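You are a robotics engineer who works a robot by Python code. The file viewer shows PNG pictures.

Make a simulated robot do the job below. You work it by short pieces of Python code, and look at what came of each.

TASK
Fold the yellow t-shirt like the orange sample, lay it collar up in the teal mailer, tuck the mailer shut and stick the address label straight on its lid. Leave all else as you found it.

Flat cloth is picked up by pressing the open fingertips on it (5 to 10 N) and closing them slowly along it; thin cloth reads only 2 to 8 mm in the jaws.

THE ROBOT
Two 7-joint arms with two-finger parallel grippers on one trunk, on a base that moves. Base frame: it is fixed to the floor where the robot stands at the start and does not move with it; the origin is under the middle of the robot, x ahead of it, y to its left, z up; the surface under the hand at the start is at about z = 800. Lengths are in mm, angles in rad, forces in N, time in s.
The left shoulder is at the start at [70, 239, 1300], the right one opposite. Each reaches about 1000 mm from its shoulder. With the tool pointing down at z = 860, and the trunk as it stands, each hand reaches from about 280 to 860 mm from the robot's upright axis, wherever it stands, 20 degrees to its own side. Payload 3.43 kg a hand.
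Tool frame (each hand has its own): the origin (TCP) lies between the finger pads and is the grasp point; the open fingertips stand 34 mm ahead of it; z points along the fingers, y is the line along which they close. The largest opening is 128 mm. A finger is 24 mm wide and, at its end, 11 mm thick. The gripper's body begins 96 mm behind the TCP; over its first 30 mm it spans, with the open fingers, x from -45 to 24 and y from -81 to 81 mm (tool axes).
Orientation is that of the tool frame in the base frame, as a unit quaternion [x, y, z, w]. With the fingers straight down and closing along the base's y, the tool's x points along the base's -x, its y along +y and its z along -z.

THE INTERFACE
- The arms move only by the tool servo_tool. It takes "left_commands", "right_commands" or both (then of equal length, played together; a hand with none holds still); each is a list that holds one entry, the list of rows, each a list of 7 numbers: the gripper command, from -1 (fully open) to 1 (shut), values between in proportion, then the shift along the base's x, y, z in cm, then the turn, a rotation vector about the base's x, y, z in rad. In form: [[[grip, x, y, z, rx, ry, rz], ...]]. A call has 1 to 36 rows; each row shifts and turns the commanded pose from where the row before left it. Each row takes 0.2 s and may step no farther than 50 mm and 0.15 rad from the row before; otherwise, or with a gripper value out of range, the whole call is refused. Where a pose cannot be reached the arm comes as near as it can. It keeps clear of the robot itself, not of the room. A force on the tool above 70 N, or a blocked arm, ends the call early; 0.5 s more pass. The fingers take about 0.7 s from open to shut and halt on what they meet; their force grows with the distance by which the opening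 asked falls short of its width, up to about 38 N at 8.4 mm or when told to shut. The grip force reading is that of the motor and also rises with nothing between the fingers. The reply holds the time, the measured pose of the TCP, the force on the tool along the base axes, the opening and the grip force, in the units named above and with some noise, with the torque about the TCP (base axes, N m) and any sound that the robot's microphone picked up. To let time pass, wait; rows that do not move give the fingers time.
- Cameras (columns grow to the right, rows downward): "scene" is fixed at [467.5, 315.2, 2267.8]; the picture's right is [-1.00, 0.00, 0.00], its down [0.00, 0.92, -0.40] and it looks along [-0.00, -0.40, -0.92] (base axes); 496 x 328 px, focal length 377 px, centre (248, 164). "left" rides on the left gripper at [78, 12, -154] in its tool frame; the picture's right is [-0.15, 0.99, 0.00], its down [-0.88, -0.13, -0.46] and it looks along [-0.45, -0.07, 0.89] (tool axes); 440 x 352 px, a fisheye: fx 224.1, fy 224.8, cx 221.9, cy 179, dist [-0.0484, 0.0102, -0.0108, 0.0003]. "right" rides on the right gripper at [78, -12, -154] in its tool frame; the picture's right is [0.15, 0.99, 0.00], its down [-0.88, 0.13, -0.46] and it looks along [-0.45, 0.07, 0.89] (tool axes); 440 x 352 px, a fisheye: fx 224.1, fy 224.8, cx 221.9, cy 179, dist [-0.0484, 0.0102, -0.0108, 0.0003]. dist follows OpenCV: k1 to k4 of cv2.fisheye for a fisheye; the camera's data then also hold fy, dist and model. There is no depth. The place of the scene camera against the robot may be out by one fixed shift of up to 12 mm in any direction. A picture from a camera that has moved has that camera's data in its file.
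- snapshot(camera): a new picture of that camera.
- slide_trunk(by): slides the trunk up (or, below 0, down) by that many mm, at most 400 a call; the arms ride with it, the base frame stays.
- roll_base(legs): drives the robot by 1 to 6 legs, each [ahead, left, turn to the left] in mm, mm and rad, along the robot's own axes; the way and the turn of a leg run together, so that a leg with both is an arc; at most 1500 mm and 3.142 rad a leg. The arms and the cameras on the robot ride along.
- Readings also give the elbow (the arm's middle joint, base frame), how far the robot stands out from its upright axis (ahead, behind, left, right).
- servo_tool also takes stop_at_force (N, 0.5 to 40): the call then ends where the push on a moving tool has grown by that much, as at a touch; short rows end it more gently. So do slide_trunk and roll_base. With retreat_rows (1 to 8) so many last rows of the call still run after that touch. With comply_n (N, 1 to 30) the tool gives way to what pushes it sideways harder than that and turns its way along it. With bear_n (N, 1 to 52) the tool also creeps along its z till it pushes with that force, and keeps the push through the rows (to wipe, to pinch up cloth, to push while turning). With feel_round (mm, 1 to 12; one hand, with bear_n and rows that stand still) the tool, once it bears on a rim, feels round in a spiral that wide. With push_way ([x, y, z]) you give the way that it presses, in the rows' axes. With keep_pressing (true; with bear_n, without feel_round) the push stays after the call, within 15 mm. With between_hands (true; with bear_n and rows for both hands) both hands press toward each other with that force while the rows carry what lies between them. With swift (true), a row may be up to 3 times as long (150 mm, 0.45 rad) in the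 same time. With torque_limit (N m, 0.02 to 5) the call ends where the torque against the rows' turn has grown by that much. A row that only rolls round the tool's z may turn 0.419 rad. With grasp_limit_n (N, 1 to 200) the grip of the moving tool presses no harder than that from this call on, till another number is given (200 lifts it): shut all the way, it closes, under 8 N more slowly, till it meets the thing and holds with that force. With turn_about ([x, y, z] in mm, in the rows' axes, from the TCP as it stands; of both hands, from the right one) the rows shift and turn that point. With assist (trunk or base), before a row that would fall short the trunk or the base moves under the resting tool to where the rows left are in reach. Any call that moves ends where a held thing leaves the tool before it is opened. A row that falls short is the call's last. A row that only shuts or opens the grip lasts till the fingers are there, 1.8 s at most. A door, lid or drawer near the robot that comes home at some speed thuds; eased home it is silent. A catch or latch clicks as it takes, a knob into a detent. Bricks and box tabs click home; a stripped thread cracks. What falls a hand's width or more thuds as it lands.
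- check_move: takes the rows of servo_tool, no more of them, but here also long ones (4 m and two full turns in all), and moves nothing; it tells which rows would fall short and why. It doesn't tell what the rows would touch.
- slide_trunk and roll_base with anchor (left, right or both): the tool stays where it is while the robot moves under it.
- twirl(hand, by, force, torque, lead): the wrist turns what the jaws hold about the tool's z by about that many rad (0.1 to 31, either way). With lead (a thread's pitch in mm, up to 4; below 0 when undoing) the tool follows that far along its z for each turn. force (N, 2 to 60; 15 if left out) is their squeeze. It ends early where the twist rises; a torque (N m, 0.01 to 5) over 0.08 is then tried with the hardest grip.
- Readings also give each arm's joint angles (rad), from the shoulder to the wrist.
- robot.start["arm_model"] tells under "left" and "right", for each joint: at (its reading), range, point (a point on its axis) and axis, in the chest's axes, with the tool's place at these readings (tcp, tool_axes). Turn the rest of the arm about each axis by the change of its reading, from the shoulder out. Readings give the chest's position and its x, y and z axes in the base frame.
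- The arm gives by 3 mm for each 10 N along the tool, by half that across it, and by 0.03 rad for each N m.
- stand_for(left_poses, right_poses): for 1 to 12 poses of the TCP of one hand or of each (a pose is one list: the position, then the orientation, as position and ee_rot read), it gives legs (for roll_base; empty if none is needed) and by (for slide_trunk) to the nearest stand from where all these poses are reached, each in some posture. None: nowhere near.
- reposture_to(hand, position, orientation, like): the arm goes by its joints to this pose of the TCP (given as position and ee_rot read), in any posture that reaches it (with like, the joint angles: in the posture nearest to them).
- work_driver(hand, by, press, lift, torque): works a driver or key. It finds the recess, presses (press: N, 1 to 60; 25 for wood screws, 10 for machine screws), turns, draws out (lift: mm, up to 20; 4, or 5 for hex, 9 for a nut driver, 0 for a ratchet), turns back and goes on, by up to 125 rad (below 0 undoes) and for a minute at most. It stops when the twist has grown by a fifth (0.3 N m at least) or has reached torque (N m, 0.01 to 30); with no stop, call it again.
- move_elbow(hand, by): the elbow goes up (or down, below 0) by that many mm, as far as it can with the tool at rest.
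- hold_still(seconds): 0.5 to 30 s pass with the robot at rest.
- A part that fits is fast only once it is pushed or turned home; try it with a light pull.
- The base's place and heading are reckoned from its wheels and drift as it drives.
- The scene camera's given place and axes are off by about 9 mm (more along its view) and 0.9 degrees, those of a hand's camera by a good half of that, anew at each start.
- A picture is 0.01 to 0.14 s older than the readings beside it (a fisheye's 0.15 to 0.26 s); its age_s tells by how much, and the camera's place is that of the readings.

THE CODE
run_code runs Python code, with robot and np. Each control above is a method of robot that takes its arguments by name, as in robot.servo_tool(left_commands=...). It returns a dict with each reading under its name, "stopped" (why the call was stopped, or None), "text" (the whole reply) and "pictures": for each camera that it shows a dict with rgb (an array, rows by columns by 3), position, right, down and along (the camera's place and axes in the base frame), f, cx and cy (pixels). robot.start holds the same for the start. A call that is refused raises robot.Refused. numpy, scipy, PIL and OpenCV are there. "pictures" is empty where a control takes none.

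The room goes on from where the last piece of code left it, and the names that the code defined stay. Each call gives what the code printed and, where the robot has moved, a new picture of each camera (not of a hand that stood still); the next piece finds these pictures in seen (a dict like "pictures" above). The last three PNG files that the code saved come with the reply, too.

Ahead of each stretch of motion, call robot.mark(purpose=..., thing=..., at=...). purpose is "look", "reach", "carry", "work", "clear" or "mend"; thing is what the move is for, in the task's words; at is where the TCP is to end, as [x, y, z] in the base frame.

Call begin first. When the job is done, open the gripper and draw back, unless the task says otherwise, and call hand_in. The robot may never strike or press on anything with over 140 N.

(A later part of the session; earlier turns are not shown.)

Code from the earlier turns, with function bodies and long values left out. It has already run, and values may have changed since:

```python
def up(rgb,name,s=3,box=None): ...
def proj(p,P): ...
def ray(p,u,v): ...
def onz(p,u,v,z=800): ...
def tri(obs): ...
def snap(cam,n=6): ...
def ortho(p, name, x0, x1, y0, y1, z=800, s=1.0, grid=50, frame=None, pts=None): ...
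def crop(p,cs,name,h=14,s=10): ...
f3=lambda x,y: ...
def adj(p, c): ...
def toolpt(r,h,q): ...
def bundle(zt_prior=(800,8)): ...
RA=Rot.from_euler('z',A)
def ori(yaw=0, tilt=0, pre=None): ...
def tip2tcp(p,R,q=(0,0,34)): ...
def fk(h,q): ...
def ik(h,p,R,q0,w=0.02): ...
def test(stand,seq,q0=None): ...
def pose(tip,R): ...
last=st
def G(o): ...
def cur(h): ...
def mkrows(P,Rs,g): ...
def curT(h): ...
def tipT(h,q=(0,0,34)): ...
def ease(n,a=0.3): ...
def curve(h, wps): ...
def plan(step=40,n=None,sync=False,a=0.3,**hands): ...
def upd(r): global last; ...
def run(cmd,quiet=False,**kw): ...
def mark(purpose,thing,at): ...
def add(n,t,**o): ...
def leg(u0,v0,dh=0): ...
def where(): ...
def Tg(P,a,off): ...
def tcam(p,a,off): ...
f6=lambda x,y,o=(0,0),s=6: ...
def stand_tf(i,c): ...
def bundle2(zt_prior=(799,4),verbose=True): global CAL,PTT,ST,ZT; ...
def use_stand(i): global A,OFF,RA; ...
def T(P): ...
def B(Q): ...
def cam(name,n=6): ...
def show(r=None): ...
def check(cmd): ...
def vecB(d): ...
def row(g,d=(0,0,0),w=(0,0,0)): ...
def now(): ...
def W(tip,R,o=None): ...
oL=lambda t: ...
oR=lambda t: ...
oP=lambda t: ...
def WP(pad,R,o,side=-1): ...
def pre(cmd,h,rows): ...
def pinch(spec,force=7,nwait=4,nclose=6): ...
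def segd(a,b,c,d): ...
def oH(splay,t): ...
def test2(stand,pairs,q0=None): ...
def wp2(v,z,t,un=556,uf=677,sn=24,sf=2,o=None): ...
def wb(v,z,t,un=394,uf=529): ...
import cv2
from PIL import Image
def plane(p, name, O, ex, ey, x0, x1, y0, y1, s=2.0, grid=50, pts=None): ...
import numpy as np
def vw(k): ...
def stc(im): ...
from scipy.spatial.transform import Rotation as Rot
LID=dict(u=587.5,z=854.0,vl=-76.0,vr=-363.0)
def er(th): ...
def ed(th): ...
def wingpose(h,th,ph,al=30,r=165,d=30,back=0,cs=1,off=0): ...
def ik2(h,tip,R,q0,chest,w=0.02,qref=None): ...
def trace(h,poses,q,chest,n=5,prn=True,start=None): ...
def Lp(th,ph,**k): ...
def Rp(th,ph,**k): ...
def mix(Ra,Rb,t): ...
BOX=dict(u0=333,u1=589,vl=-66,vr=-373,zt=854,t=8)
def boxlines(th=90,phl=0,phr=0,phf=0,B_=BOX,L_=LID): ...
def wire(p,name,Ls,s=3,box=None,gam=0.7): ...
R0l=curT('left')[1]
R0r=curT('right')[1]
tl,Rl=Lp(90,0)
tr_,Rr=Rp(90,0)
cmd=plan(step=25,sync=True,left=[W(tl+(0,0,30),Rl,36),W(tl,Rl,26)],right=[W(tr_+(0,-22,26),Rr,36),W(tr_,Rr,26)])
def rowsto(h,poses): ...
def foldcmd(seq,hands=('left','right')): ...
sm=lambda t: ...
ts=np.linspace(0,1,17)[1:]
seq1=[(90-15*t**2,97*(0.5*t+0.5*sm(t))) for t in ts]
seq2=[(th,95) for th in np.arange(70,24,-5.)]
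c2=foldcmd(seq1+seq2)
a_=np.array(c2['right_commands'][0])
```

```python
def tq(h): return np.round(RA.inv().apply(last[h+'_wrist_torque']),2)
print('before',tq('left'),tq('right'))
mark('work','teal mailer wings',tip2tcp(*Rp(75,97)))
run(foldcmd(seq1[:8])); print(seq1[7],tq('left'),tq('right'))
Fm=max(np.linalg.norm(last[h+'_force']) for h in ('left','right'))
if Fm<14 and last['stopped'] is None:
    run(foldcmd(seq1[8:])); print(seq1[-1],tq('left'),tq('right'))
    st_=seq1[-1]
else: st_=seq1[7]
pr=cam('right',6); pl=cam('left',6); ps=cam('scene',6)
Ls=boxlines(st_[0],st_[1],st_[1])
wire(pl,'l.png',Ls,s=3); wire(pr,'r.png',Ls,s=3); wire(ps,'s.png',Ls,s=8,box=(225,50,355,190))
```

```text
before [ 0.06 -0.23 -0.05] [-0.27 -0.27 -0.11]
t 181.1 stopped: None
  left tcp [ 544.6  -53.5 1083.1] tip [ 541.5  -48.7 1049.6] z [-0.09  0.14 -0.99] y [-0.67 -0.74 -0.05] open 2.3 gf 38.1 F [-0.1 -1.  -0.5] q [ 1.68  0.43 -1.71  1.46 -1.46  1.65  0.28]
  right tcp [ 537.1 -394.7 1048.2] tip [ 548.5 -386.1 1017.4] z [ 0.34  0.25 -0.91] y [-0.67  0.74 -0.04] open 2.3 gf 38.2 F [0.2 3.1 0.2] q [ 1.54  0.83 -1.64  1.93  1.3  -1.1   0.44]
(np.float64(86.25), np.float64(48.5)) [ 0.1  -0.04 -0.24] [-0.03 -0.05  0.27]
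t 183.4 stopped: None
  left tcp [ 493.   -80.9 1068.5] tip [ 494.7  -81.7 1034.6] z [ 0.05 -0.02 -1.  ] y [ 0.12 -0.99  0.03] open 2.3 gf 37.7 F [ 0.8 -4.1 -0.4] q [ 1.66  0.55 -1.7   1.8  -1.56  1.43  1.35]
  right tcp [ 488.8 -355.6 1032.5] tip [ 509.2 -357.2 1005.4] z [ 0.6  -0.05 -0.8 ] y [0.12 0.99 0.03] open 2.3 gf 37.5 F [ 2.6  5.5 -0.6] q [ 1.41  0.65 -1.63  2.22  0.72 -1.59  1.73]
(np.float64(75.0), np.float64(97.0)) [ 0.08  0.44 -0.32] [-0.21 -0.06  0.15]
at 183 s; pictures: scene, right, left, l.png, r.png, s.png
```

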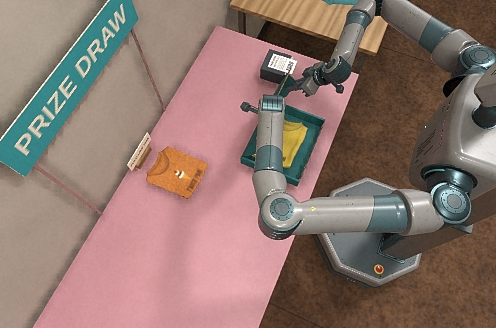

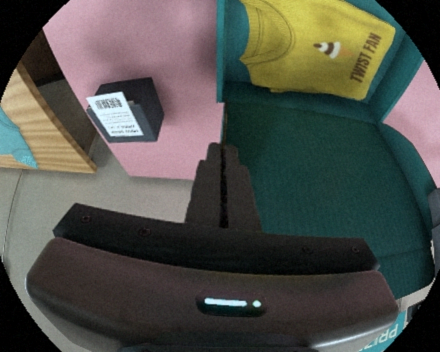

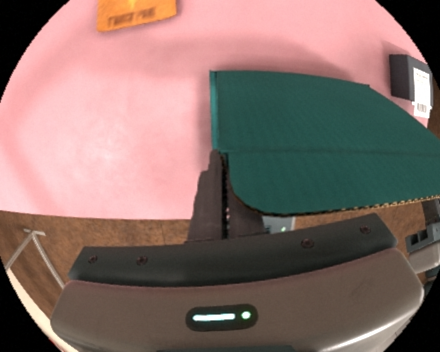

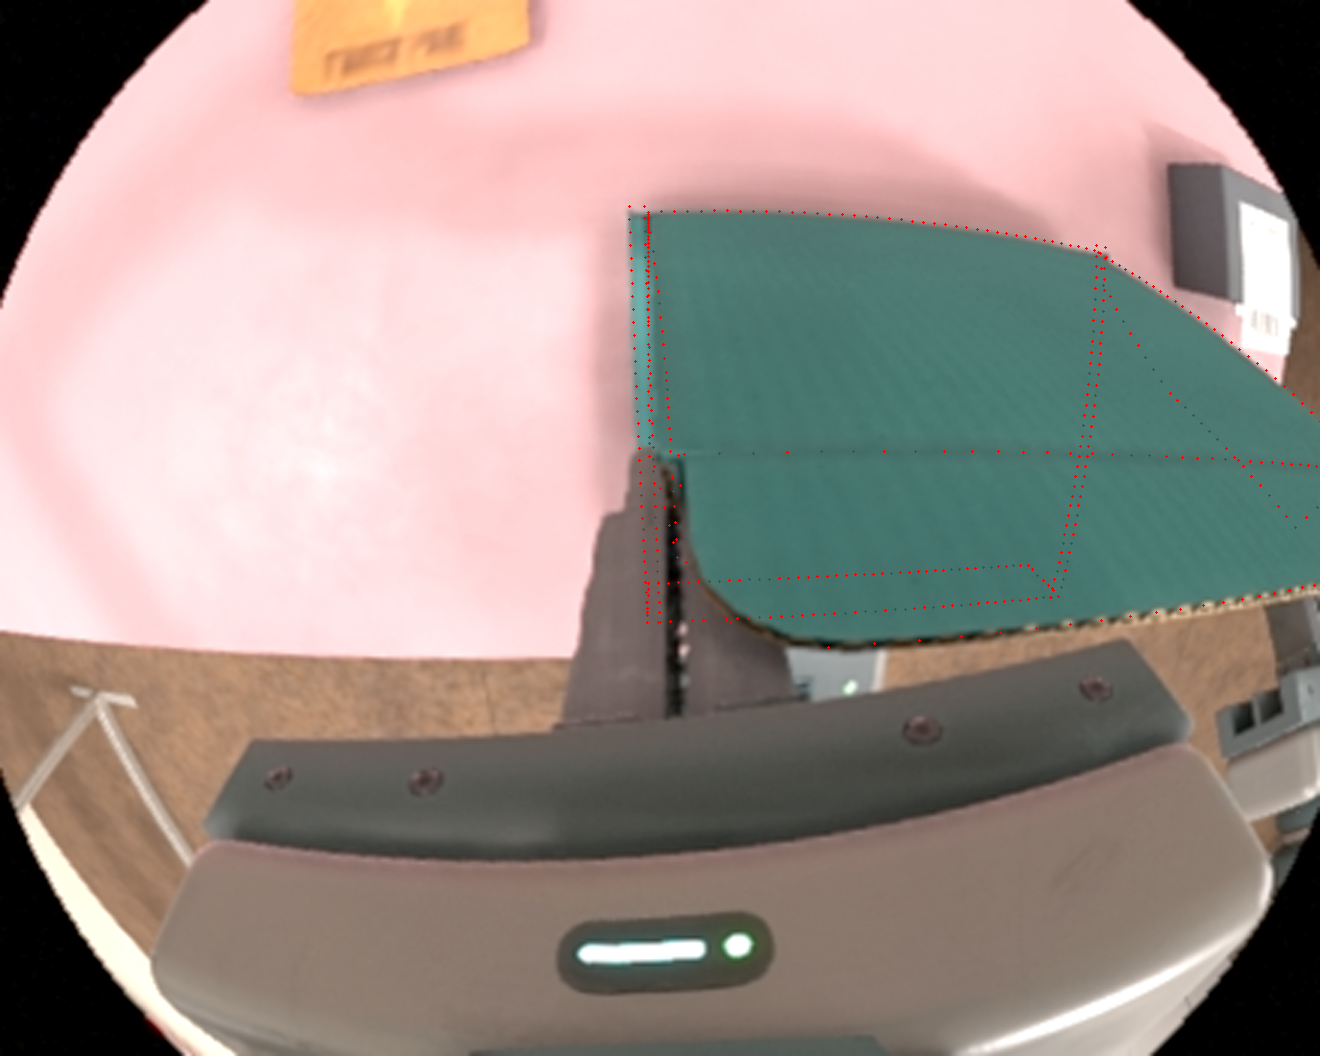

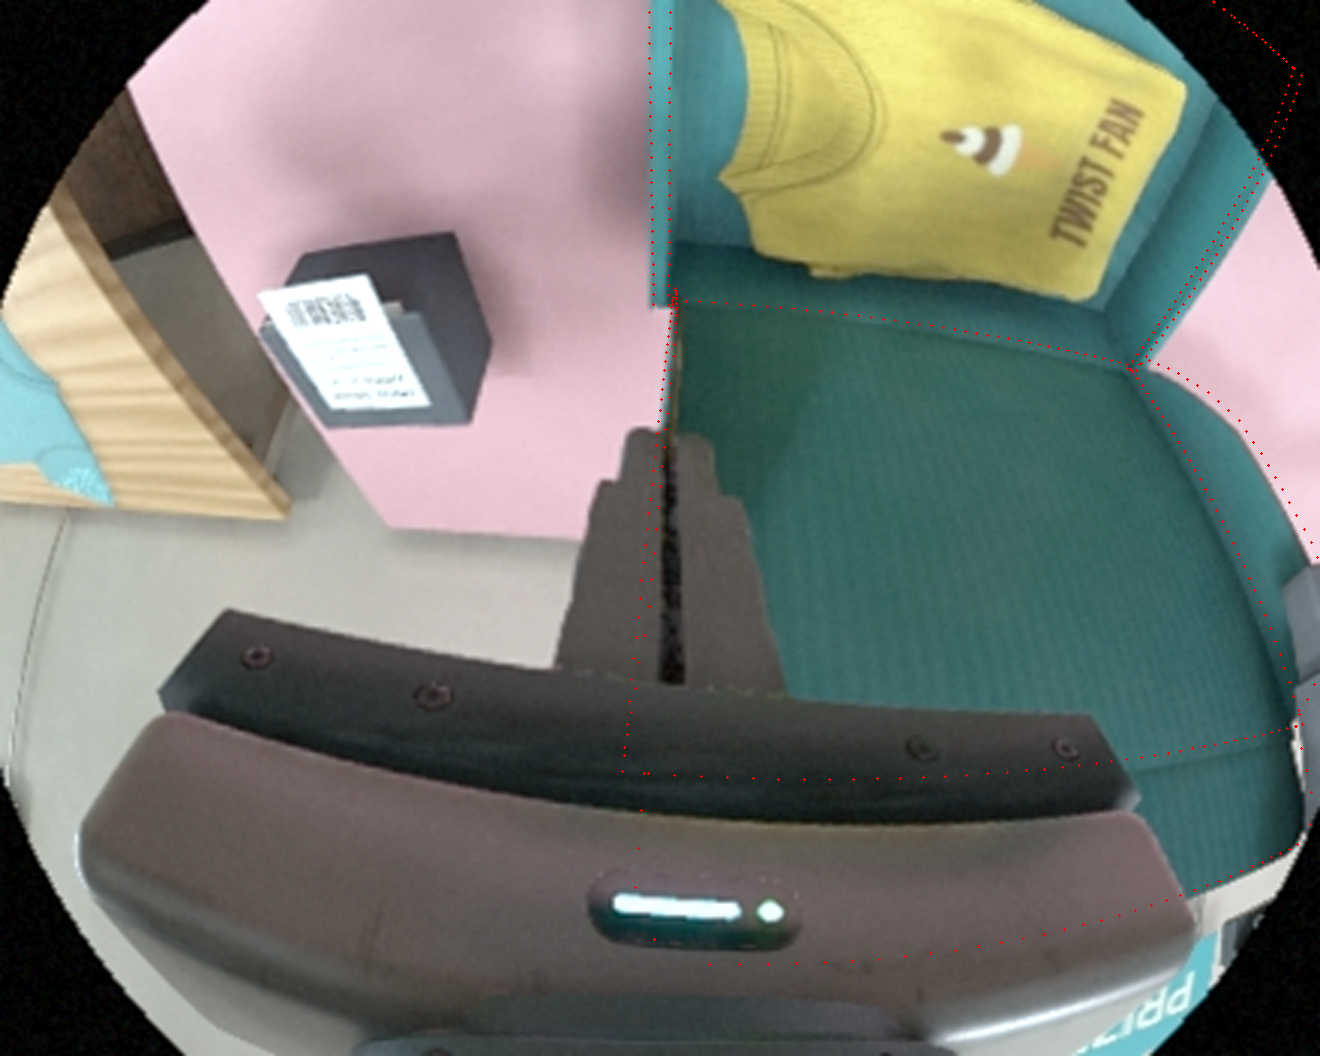

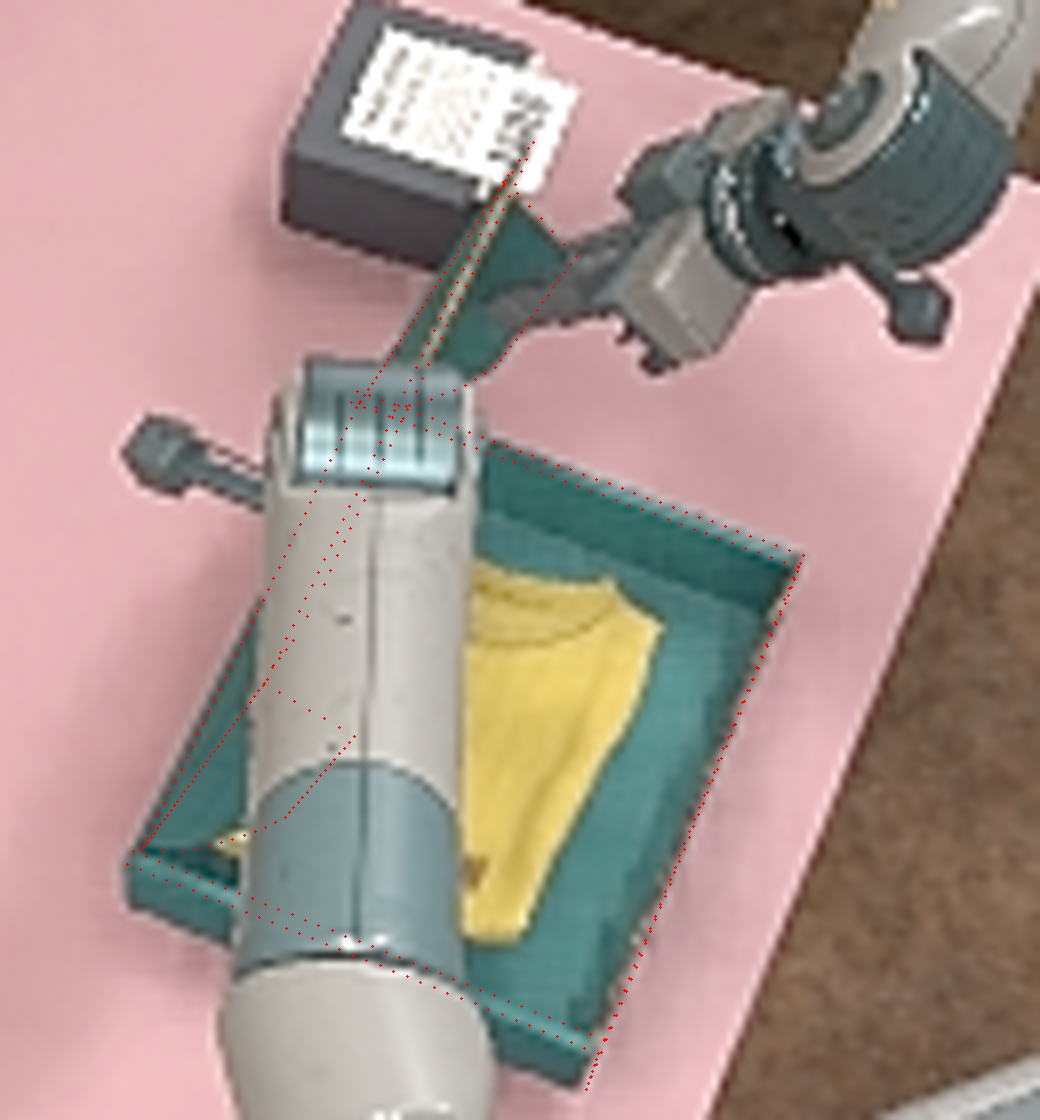

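```python
LID['vl']=-76.6; LID['vr']=-362.4
seq=[(th,96) for th in (73,69,64,59,54,49,45,41.5,38.5,36,34,32.5)]
c2=foldcmd(seq)
if check(c2):
    mark('work','teal mailer lid',tip2tcp(*Rp(32.5,96)))
    run(c2); print(tq('left'),tq('right'))
    pr=cam('right',6); pl=cam('left',6); ps=cam('scene',6)
    Ls=boxlines(32.5,96,96)
    wire(pl,'l.png',Ls,s=3); wire(pr,'r.png',Ls,s=3,gam=0.5); wire(ps,'s.png',Ls,s=8,box=(225,50,355,190))
```

```text
12 rows: every row is in reach
t 186.4 stopped: None
  left tcp [372.2 -80.6 950.2] tip [396.7 -81.5 926.7] z [ 0.72 -0.03 -0.69] y [ 0.05 -0.99  0.09] open 2.3 gf 38.3 F [-1.  -7.2 -1.2] q [ 1.58  0.38 -2.37  2.46 -2.87  1.64  2.47]
  right tcp [ 393.5 -357.   922.2] tip [ 426.9 -358.5  916.1] z [ 0.98 -0.05 -0.18] y [0.06 0.99 0.09] open 2.3 gf 37.7 F [3.5 8.1 5.6] q [ 0.89  0.59 -2.01  2.22 -0.71 -1.88  1.94]
[ 0.25 -0.48 -0.27] [-0.48 -0.15 -0.38]
at 186 s; pictures: scene, right, left, l.png, r.png, s.png
```

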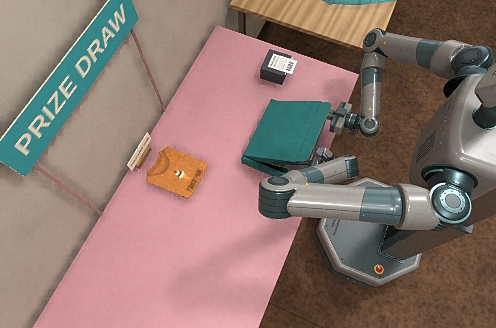

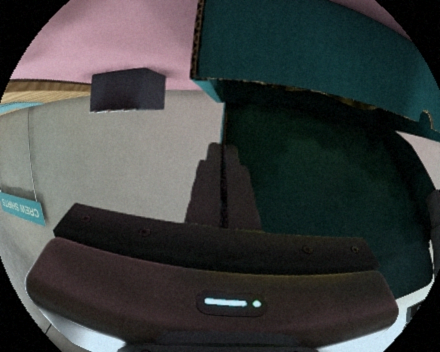

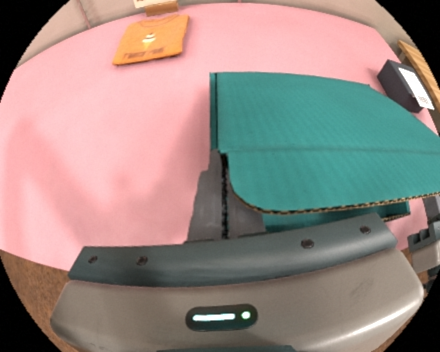

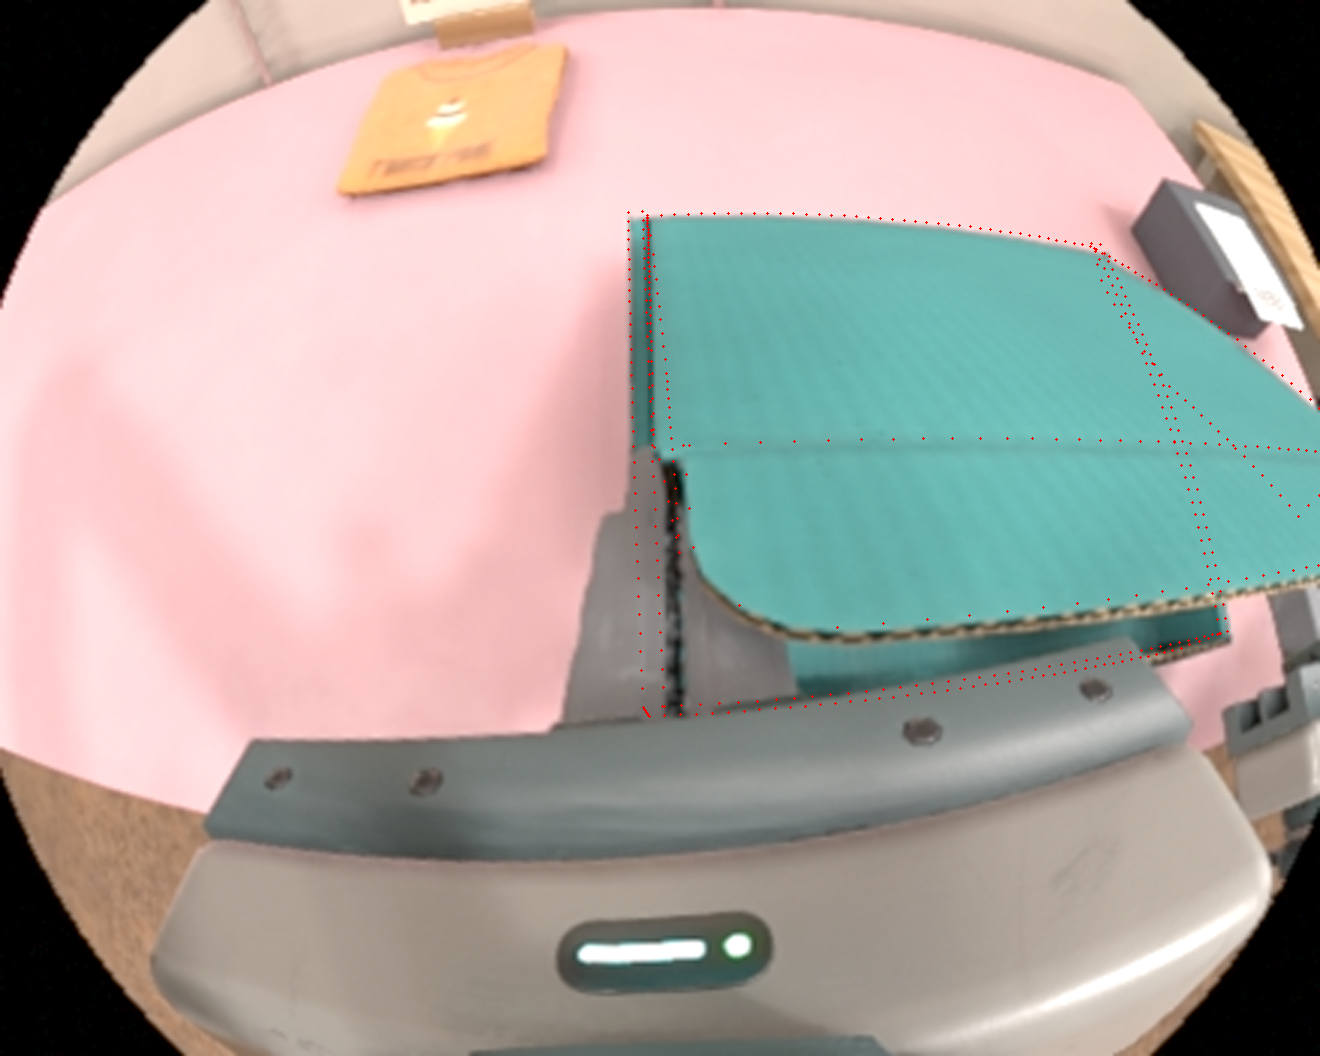

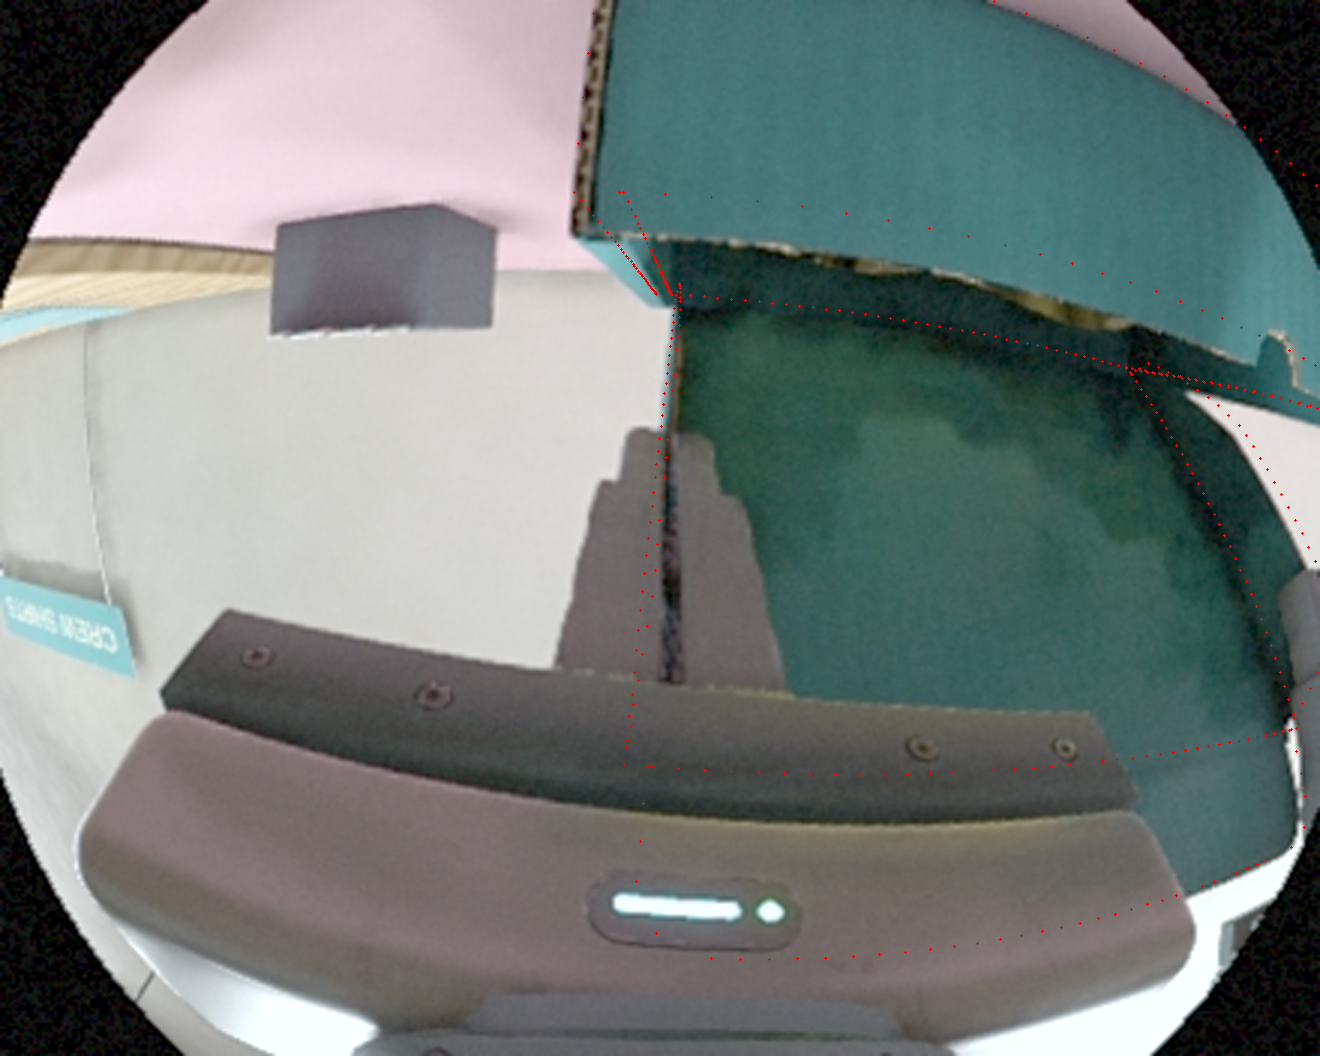

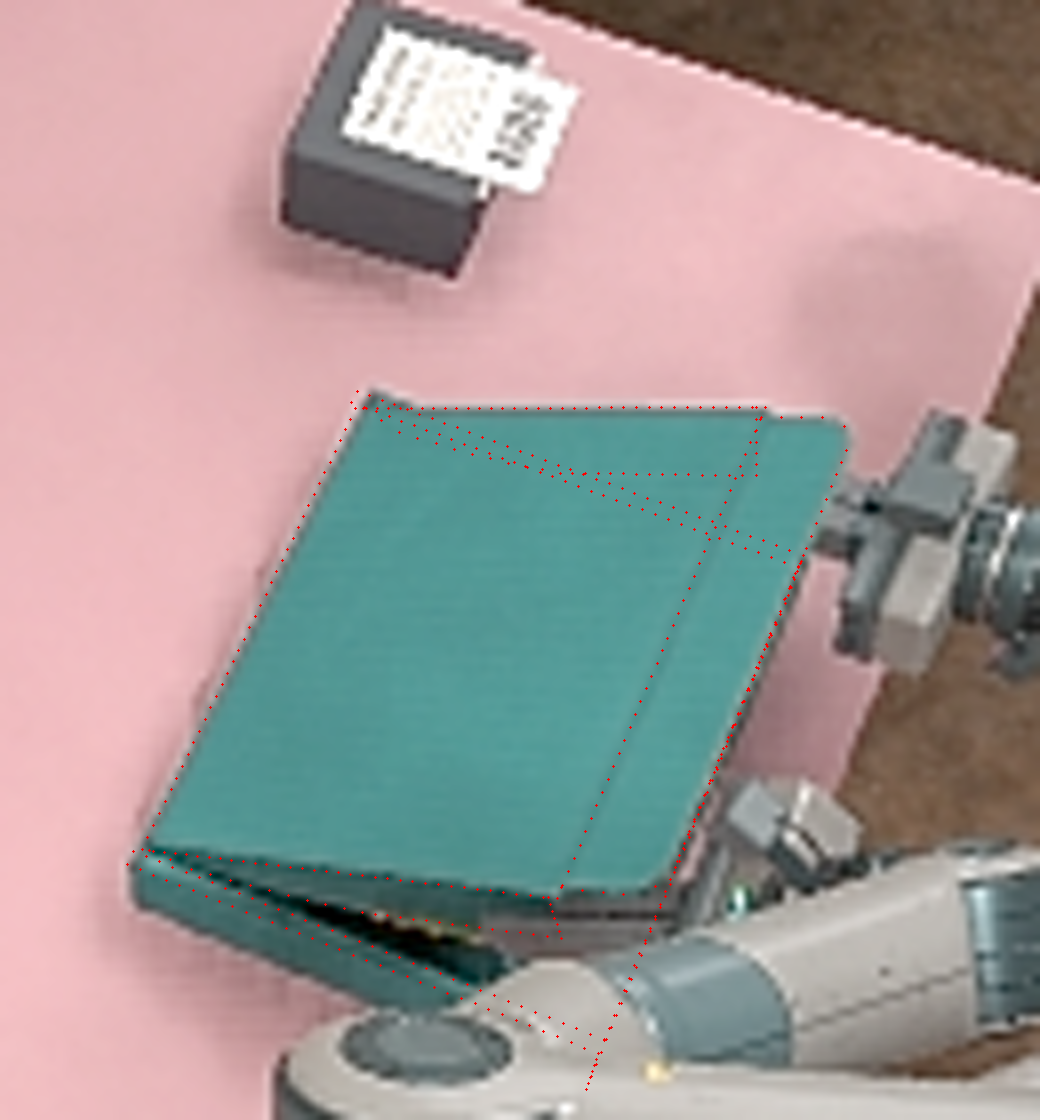

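```python
print(tri([(pr,)+tuple(f3(572,236)),(pl,)+tuple(f3(1230,641))]))
for X,Y in ((572,236),(680,240),(1130,328),(1255,364)):
    d=ray(pr,*f3(X,Y)); d=d[1] if isinstance(d,tuple) else d
    o=pr['position']
    print((X,Y),[np.round(o+d*(uu-o[0])/d[0],1) for uu in (330,333)])
for X,Y in ((1000,0),(1130,62),(1245,130)):
    print('bottom',onz(pr,*f3(X,Y),801.5))
print('left cam', onz(pl,*f3(1230,641),857), onz(pl,*f3(1160,661),857), onz(pl,*f3(630,218),857), onz(pl,*f3(1100,251),857))
print(pr['position'],pl['position'])
im=np.asarray(pr['rgb']).astype(float); im=np.clip((im/255)**0.5*300,0,255).astype(np.uint8)
Image.fromarray(cv2.resize(im[90:220,340:440],None,fx=7,fy=7,interpolation=cv2.INTER_CUBIC)).save('r.png')
up(ps['rgb'],'s.png',16,box=(235,145,305,185))
```

```text
(array([ 326.949, -370.047,  860.762]), [array([ 3.7, -3.7]), array([ 1.2, -0.4])])
(572, 236) [array([ 330. , -372.2,  862.1]), array([ 333. , -372.8,  861.6])]
(680, 240) [array([ 330. , -355.4,  862.1]), array([ 333. , -355.5,  861.7])]
(1130, 328) [array([ 330. , -272.4,  863.4]), array([ 333. , -270.1,  863. ])]
(1255, 364) [array([ 330. , -231.2,  861.4]), array([ 333. , -227.7,  861. ])]
bottom [ 331.148 -299.36   801.5  ]
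bottom [ 333.931 -265.627  801.5  ]
bottom [ 333.228 -226.233  801.5  ]
left cam [ 327.086 -370.739  857.   ] [ 325.532 -309.964  857.   ] [580.877 -67.38  857.   ] [ 579.25  -366.416  857.   ]
[ 225.605 -352.621  877.779] [ 312.42   -78.235 1111.932]
at 186 s; pictures: r.png, s.png
```

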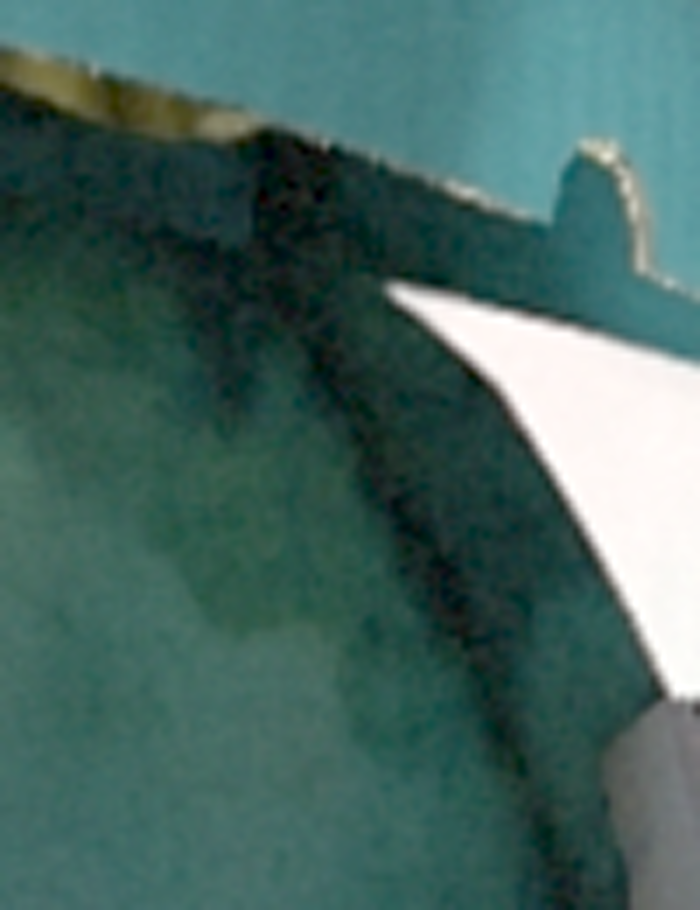

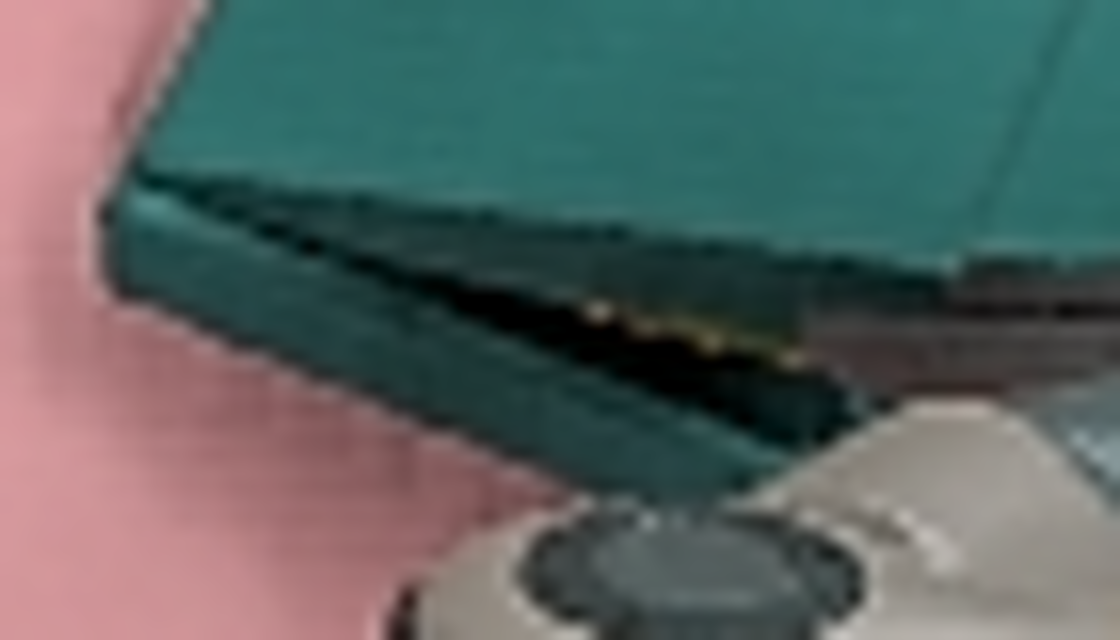

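```python
LID.update(u=581.0,z=859.0,vl=-77.5,vr=-361.0)
BOX.update(u0=328.5,u1=583,zt=861,vl=-67,vr=-372)
def boxlines(th=90,phl=0,phr=0,phf=0,B_=BOX,L_=LID):
    u0,u1,vl,vr,zt,t=[B_[k] for k in ('u0','u1','vl','vr','zt','t')]
    Ls=[[(u1,vl,zt),(u0,vl,zt),(u0,vr,zt),(u1,vr,zt)],[(u1,vl-t,zt),(u0,vl-t,zt)],[(u1,vr+t,zt),(u0,vr+t,zt)],[(u0,vl,zt),(u0,vl,801),(u0,vr,801),(u0,vr,zt)]]
    H=lambda v: np.array([L_['u'],v,L_['z']])
    Ls.append([H(L_['vl']),H(L_['vl'])+246*er(th),H(L_['vr'])+246*er(th),H(L_['vr']),H(L_['vl'])])
    for s,v,ph in ((1,L_['vl'],phl),(-1,L_['vr'],phr)):
        w=np.cos(np.radians(ph))*s*np.array([0,1.,0])+np.sin(np.radians(ph))*ed(th)
        Ls.append([H(v)+r*er(th)+d*w for r,d in ((2,0),(15,18),(45,31),(75,41),(105,48),(222,48),(240,0))])
    f=np.cos(np.radians(phf))*er(th)+np.sin(np.radians(phf))*ed(th)
    Ls.append([H(v)+246*er(th)+d*f for v,d in ((L_['vl']-5,0),(L_['vl']-5,33),(L_['vl']-11,47),(L_['vl']-25,53),(L_['vr']+25,53),(L_['vr']+11,47),(L_['vr']+5,33),(L_['vr']+5,0))])
    return Ls
def lidc(P,th): 
    q=np.array(P)-[LID['u'],0,LID['z']]; return np.round([q@er(th),q@ed(th),P[1]],1)
print(lidc(tipT('left'),32.5),lidc(tipT('right'),32.5))
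where()
def oF(tau,yaw=0): # jaws along v, camera on the far side, fingers tilted away from the robot
    t=np.radians(tau); z=np.array([np.sin(t),0,-np.cos(t)]); x=np.array([np.cos(t),0,np.sin(t)])
    return Rot.from_rotvec([0,0,np.radians(yaw)])*Rot.from_matrix(np.c_[x,np.cross(z,x),z])
def lidpt(th,r,d,v): return np.array([LID['u'],v,LID['z']])+r*er(th)+d*ed(th)
def flappose(th,ph,s,v,tau=25,gap=0):
    p=np.radians(ph); f=np.cos(p)*er(th)+np.sin(p)*ed(th); n=np.sin(p)*er(th)-np.cos(p)*ed(th)
    R=oF(tau); x=R.as_matrix()[:,0]
    return lidpt(th,246,0,v)+s*f+(1.2+12*abs(n@x)+gap)*n,R
ch=np.array([-108,-210,T(last['chest position'])[2]]); print(ch)
exitA=[('back',(lidpt(32.5,230,51,-82),oF(35))),('out',(lidpt(32.5,232,51,-48),oF(33,6))),('up',(lidpt(30,255,-25,-48),oF(18))),('over',flappose(24,0,33,-280,gap=25)),('f0',flappose(24,0,33,-280)),('f50',flappose(24,50,35,-280)),('f100',flappose(24,100,38,-280)),('in',flappose(9,98,38,-280))]
exitB=[('f26',(lidpt(26,205,50,-82),oF(45.5))),('back',(lidpt(26,232,56,-82),oF(38))),('out',(lidpt(26,234,56,-48),oF(36,6)))]+exitA[2:]
for d in ([0,0,0],[0,0,40],[-80,-100,0],[-100,0,0]):
    print(d)
    for nm,ex in (('A',exitA),('B',exitB[:4])):
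        q=np.array(last['left_joint angles']); print(nm)
        trace('left',[('now',(tipT('left'),curT('left')[1]))]+ex,q,ch+d)
```

```text
[191.8  42.  -81.5] [ 160.7   34.6 -358.5]
base [-113.3 -212.8    0. ] dh 0.0121 chest [-110. -212. 1306.]
[-108.  -210.  1305.8]
[0, 0, 0]
A
  now        e 0 a 0.1 q [ 1.69  0.24 -2.53  2.46 -2.83  1.57  2.68] elbow [ 378.  114. 1333.] wrist [ 202.  -75. 1114.]
  back       e 8 a 1.6 q [ 1.78  0.27 -2.41  2.48 -2.54  1.4   2.48] elbow [ 371.  125. 1370.] wrist [ 215.  -90. 1160.]
  out        e 10 a 2.1 q [ 1.69  0.44 -2.28  2.48 -2.46  1.48  2.35] elbow [ 354.  192. 1333.] wrist [ 226.  -72. 1166.]
  up         e 0 a 0.0 q [ 1.92  0.61 -2.15  2.41 -1.98  1.19  1.88] elbow [ 307.  254. 1416.] wrist [ 289.  -48. 1265.]
  over       e 0 a 0.0 q [ 1.82 -0.04 -1.95  2.19 -1.95  1.39  2.3 ] elbow [ 373.  -15. 1400.] wrist [ 226. -280. 1249.]
  f0         e 0 a 0.0 q [ 1.78 -0.06 -1.99  2.2  -2.    1.39  2.35] elbow [ 376.  -25. 1381.] wrist [ 216. -280. 1227.]
  f50        e 0 a 0.0 q [ 1.71 -0.09 -2.05  2.18 -2.08  1.39  2.39] elbow [ 379.  -35. 1351.] wrist [ 210. -280. 1190.]
  f100       e 0 a 0.0 q [ 1.68 -0.08 -2.09  2.14 -2.12  1.37  2.37] elbow [ 381.  -32. 1337.] wrist [ 223. -280. 1169.]
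  in         e 0 a 0.0 q [ 1.55 -0.12 -2.19  2.08 -2.25  1.36  2.42] elbow [ 379.  -46. 1282.] wrist [ 211. -280. 1104.]
B
  now        e 0 a 0.1 q [ 1.69  0.24 -2.53  2.46 -2.83  1.57  2.68] elbow [ 378.  114. 1333.] wrist [ 202.  -75. 1114.]
  f26        e 0 a 0.0 q [ 1.61  0.2  -2.54  2.46 -2.83  1.66  2.6 ] elbow [ 381.   99. 1298.] wrist [ 182.  -82. 1093.]
  back       e 8 a 1.1 q [ 1.64  0.25 -2.44  2.48 -2.68  1.56  2.52] elbow [ 378.  118. 1310.] wrist [ 189.  -89. 1120.]
  out        e 11 a 1.8 q [ 1.55  0.42 -2.31  2.48 -2.62  1.61  2.4 ] elbow [ 358.  183. 1279.] wrist [ 200.  -74. 1126.]
  up         e 0 a 0.0 q [ 1.86  0.64 -2.07  2.41 -1.98  1.25  1.85] elbow [ 307.  264. 1395.] wrist [ 289.  -48. 1265.]
[0, 0, 40]
A
  now        e 3 a 2.2 q [ 1.61  0.22 -2.54  2.38 -2.83  1.57  2.67] elbow [ 380.  106. 1337.] wrist [ 206.  -84. 1119.]
  back       e 0 a 0.0 q [ 1.71  0.23 -2.51  2.46 -2.67  1.42  2.56] elbow [ 378.  110. 1379.] wrist [ 205.  -82. 1161.]
  out        e 0 a 0.0 q [ 1.73  0.3  -2.52  2.47 -2.63  1.4   2.59] elbow [ 371.  140. 1386.] wrist [ 212.  -63. 1167.]
  up         e 0 a 0.0 q [ 2.07  0.38 -2.52  2.39 -2.17  0.87  2.15] elbow [ 324.  172. 1519.] wrist [ 289.  -48. 1265.]
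  over       e 0 a 0.0 q [ 1.95 -0.18 -2.19  2.17 -1.99  1.11  2.46] elbow [ 350.  -72. 1485.] wrist [ 226. -280. 1249.]
  f0         e 0 a 0.0 q [ 1.9  -0.21 -2.22  2.17 -2.04  1.13  2.52] elbow [ 354.  -83. 1464.] wrist [ 216. -280. 1227.]
  f50        e 0 a 0.0 q [ 1.82 -0.24 -2.28  2.14 -2.12  1.14  2.57] elbow [ 359.  -94. 1430.] wrist [ 210. -280. 1190.]
  f100       e 0 a 0.0 q [ 1.78 -0.24 -2.31  2.09 -2.15  1.12  2.55] elbow [ 363.  -92. 1414.] wrist [ 223. -280. 1169.]
  in         e 0 a 0.0 q [ 1.64 -0.28 -2.41  2.02 -2.26  1.14  2.6 ] elbow [ 364. -107. 1352.] wrist [ 211. -280. 1104.]
B
  now        e 3 a 2.2 q [ 1.61  0.22 -2.54  2.38 -2.83  1.57  2.67] elbow [ 380.  106. 1337.] wrist [ 206.  -84. 1119.]
  f26        e 3 a 2.1 q [ 1.53  0.19 -2.54  2.37 -2.83  1.65  2.59] elbow [ 380.   95. 1303.] wrist [ 186.  -92. 1098.]
  back       e 0 a 0.0 q [ 1.57  0.23 -2.52  2.44 -2.78  1.56  2.57] elbow [ 378.  109. 1320.] wrist [ 182.  -82. 1123.]
  out        e 0 a 0.0 q [ 1.59  0.3  -2.52  2.45 -2.74  1.54  2.6 ] elbow [ 372.  139. 1327.] wrist [ 188.  -65. 1130.]
  up         e 0 a 0.0 q [ 2.04  0.42 -2.47  2.39 -2.15  0.93  2.1 ] elbow [ 324.  188. 1504.] wrist [ 289.  -48. 1265.]
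[-80, -100, 0]
A
  now        e 3 a 2.3 q [ 1.14  0.91 -1.67  2.3  -2.83  1.35  1.67] elbow [ 138.  250. 1184.] wrist [ 210.  -74. 1123.]
  back       e 0 a 0.0 q [ 1.21  0.91 -1.65  2.37 -2.59  1.45  1.55] elbow [ 148.  249. 1203.] wrist [ 205.  -82. 1161.]
  out        e 0 a 0.0 q [ 1.22  0.96 -1.63  2.36 -2.53  1.47  1.59] elbow [ 134.  263. 1211.] wrist [ 212.  -63. 1167.]
  up         e 0 a 0.0 q [ 1.43  0.95 -1.52  2.19 -1.97  1.47  1.26] elbow [ 151.  260. 1270.] wrist [ 289.  -48. 1265.]
  over       e 0 a 0.0 q [ 1.4   0.36 -1.57  2.2  -2.15  1.72  1.79] elbow [ 283.   53. 1238.] wrist [ 226. -280. 1249.]
  f0         e 0 a 0.0 q [ 1.36  0.36 -1.6   2.22 -2.21  1.72  1.82] elbow [ 281.   52. 1222.] wrist [ 216. -280. 1227.]
  f50        e 0 a 0.0 q [ 1.31  0.36 -1.66  2.21 -2.29  1.69  1.83] elbow [ 275.   52. 1198.] wrist [ 210. -280. 1190.]
  f100       e 0 a 0.0 q [ 1.29  0.37 -1.68  2.15 -2.33  1.65  1.8 ] elbow [ 271.   54. 1188.] wrist [ 223. -280. 1169.]
  in         e 0 a 0.0 q [ 1.19  0.36 -1.76  2.1  -2.47  1.59  1.81] elbow [ 258.   52. 1148.] wrist [ 211. -280. 1104.]
B
  now        e 3 a 2.3 q [ 1.14  0.91 -1.67  2.3  -2.83  1.35  1.67] elbow [ 138.  250. 1184.] wrist [ 210.  -74. 1123.]
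  f26        e 5 a 4.2 q [ 1.34  0.84 -1.98  2.31 -2.83  1.37  1.78] elbow [ 174.  231. 1223.] wrist [ 197.  -87. 1109.]
  back       e 0 a 0.0 q [ 1.26  0.89 -1.86  2.38 -2.77  1.41  1.7 ] elbow [ 154.  244. 1207.] wrist [ 182.  -82. 1123.]
  out        e 0 a 0.0 q [ 1.27  0.94 -1.84  2.37 -2.7   1.43  1.73] elbow [ 140.  259. 1216.] wrist [ 188.  -65. 1130.]
  up         e 0 a 0.0 q [ 1.57  0.94 -1.7   2.19 -1.95  1.38  1.3 ] elbow [ 154.  260. 1302.] wrist [ 289.  -48. 1265.]
[-100, 0, 0]
A
  now        e 0 a 0.0 q [ 1.67  0.42 -2.35  2.21 -2.78  1.32  2.34] elbow [ 258.  185. 1323.] wrist [ 202.  -74. 1114.]
  back       e 0 a 0.0 q [ 1.79  0.4  -2.34  2.26 -2.5   1.21  2.2 ] elbow [ 256.  177. 1373.] wrist [ 205.  -82. 1161.]
  out        e 0 a 0.0 q [ 1.81  0.45 -2.35  2.26 -2.43  1.21  2.21] elbow [ 246.  199. 1378.] wrist [ 212.  -63. 1167.]
  up         e 0 a 0.0 q [ 2.03  0.51 -2.32  2.11 -1.83  0.93  1.64] elbow [ 212.  218. 1459.] wrist [ 289.  -48. 1265.]
  over       e 0 a 0.0 q [ 1.93 -0.02 -2.12  1.96 -1.87  1.1   2.07] elbow [ 262.   -5. 1443.] wrist [ 226. -280. 1249.]
  f0         e 0 a 0.0 q [ 1.9  -0.04 -2.14  1.97 -1.92  1.11  2.13] elbow [ 266.  -13. 1428.] wrist [ 216. -280. 1227.]
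  f50        e 0 a 0.0 q [ 1.83 -0.06 -2.18  1.96 -2.    1.11  2.18] elbow [ 273.  -22. 1399.] wrist [ 210. -280. 1190.]
  f100       e 0 a 0.0 q [ 1.79 -0.07 -2.21  1.91 -2.03  1.08  2.16] elbow [ 276.  -23. 1382.] wrist [ 223. -280. 1169.]
  in         e 0 a 0.0 q [ 1.67 -0.1  -2.28  1.87 -2.15  1.08  2.24] elbow [ 280.  -36. 1328.] wrist [ 211. -280. 1104.]
B
  now        e 0 a 0.0 q [ 1.67  0.42 -2.35  2.21 -2.78  1.32  2.34] elbow [ 258.  185. 1323.] wrist [ 202.  -74. 1114.]
  f26        e 0 a 0.0 q [ 1.63  0.37 -2.39  2.23 -2.8   1.39  2.32] elbow [ 265.  165. 1309.] wrist [ 182.  -82. 1093.]
  back       e 0 a 0.0 q [ 1.69  0.38 -2.37  2.27 -2.64  1.31  2.27] elbow [ 262.  170. 1333.] wrist [ 182.  -82. 1123.]
  out        e 0 a 0.0 q [ 1.71  0.44 -2.37  2.28 -2.58  1.3   2.29] elbow [ 254.  193. 1339.] wrist [ 188.  -65. 1130.]
  up         e 0 a 0.0 q [ 2.02  0.51 -2.31  2.11 -1.83  0.94  1.64] elbow [ 212.  221. 1455.] wrist [ 289.  -48. 1265.]
at 186 s; pictures: none, as the robot has not moved
```

```python
def Rp(th,ph,**k): return wingpose('right',th,ph,**{**dict(al=22,r=160.6,d=34.7,cs=-1),**k})
print(Rp(32.5,95)[0],tipT('right'), np.degrees((Rp(32.5,95.5)[1]*curT('right')[1].inv()).as_rotvec()))
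Rnow=curT('left')[1]
Lseq=[(lidpt(31,195,44,-83.5),Rnow,G(12)),(lidpt(29,199,46,-84),Rnow,G(12)),(lidpt(27,203,48.5,-84),Rnow,G(12)),(lidpt(26,205,50,-84),Rnow,G(12))]
Rseq=[Rp(th,95)+(1,) for th in (31,29,27,26)]
Lex=[(lidpt(26,218,53,-82),mix(Rnow,oF(38,3),0.5),G(18)),(lidpt(26,232,56,-80),oF(38,3),G(18)),(lidpt(26,234,56,-62),oF(37,8),G(14)),(lidpt(26,234,50,-46),oF(34,12),G(14)),(lidpt(26,238,25,-44),oF(28,12),G(14)),(lidpt(26,245,0,-46),oF(22,9),G(14)),(lidpt(26,255,-25,-55),oF(20,4),G(30))]
c={'left_commands':[rowsto('left',Lseq+Lex)],'right_commands':[rowsto('right',Rseq+[Rseq[-1]]*len(Lex))]}
print(robot.check_move(**c)['text'])
```

```text
[ 426.978 -357.976  916.136] [ 426.878 -358.545  916.128] [-0.461  0.316  0.679]
every row is in reach
at 186 s; pictures: scene
```

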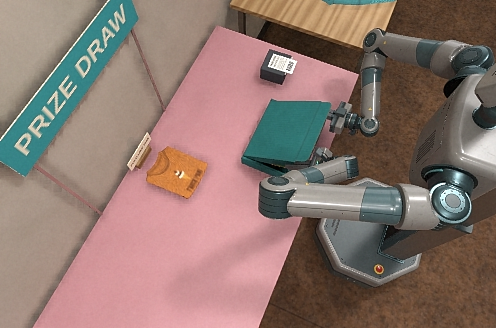

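```python
Lseq=[(p,R,G(13)) for p,R,g in Lseq]
c={'left_commands':[rowsto('left',Lseq)],'right_commands':[rowsto('right',Rseq)]}
mark('work','teal mailer lid',tip2tcp(*Rp(26,95)))
run(c); print(tq('left'),tq('right'))
pr=cam('right',6); pl=cam('left',6); ps=cam('scene',6)
Ls=boxlines(26,92,95)
wire(pl,'l.png',Ls,s=3); wire(pr,'r.png',Ls,s=3,gam=0.5); up(ps['rgb'],'s.png',8,box=(225,70,355,190))
```

```text
t 187.8 stopped: None
  left tcp [350.  -81.6 928.1] tip [374.4 -82.1 904.5] z [ 0.72 -0.02 -0.7 ] y [ 0.07 -0.99  0.09] open 13.3 gf 0.6 F [-0.9  2.6 -2.6] q [ 1.63  0.19 -2.56  2.47 -2.87  1.66  2.74]
  right tcp [ 388. -359.  900.] tip [ 421.9 -360.   897.9] z [ 1.   -0.03 -0.06] y [0.03 1.   0.09] open 2.3 gf 38.5 F [4.2 0.9 5. ] q [ 0.75  0.61 -1.94  2.1  -0.93 -1.79  1.93]
[-0.02 -0.34 -0.08] [ 0.06 -0.54 -0.22]
at 188 s; pictures: scene, right, left, l.png, r.png, s.png
```

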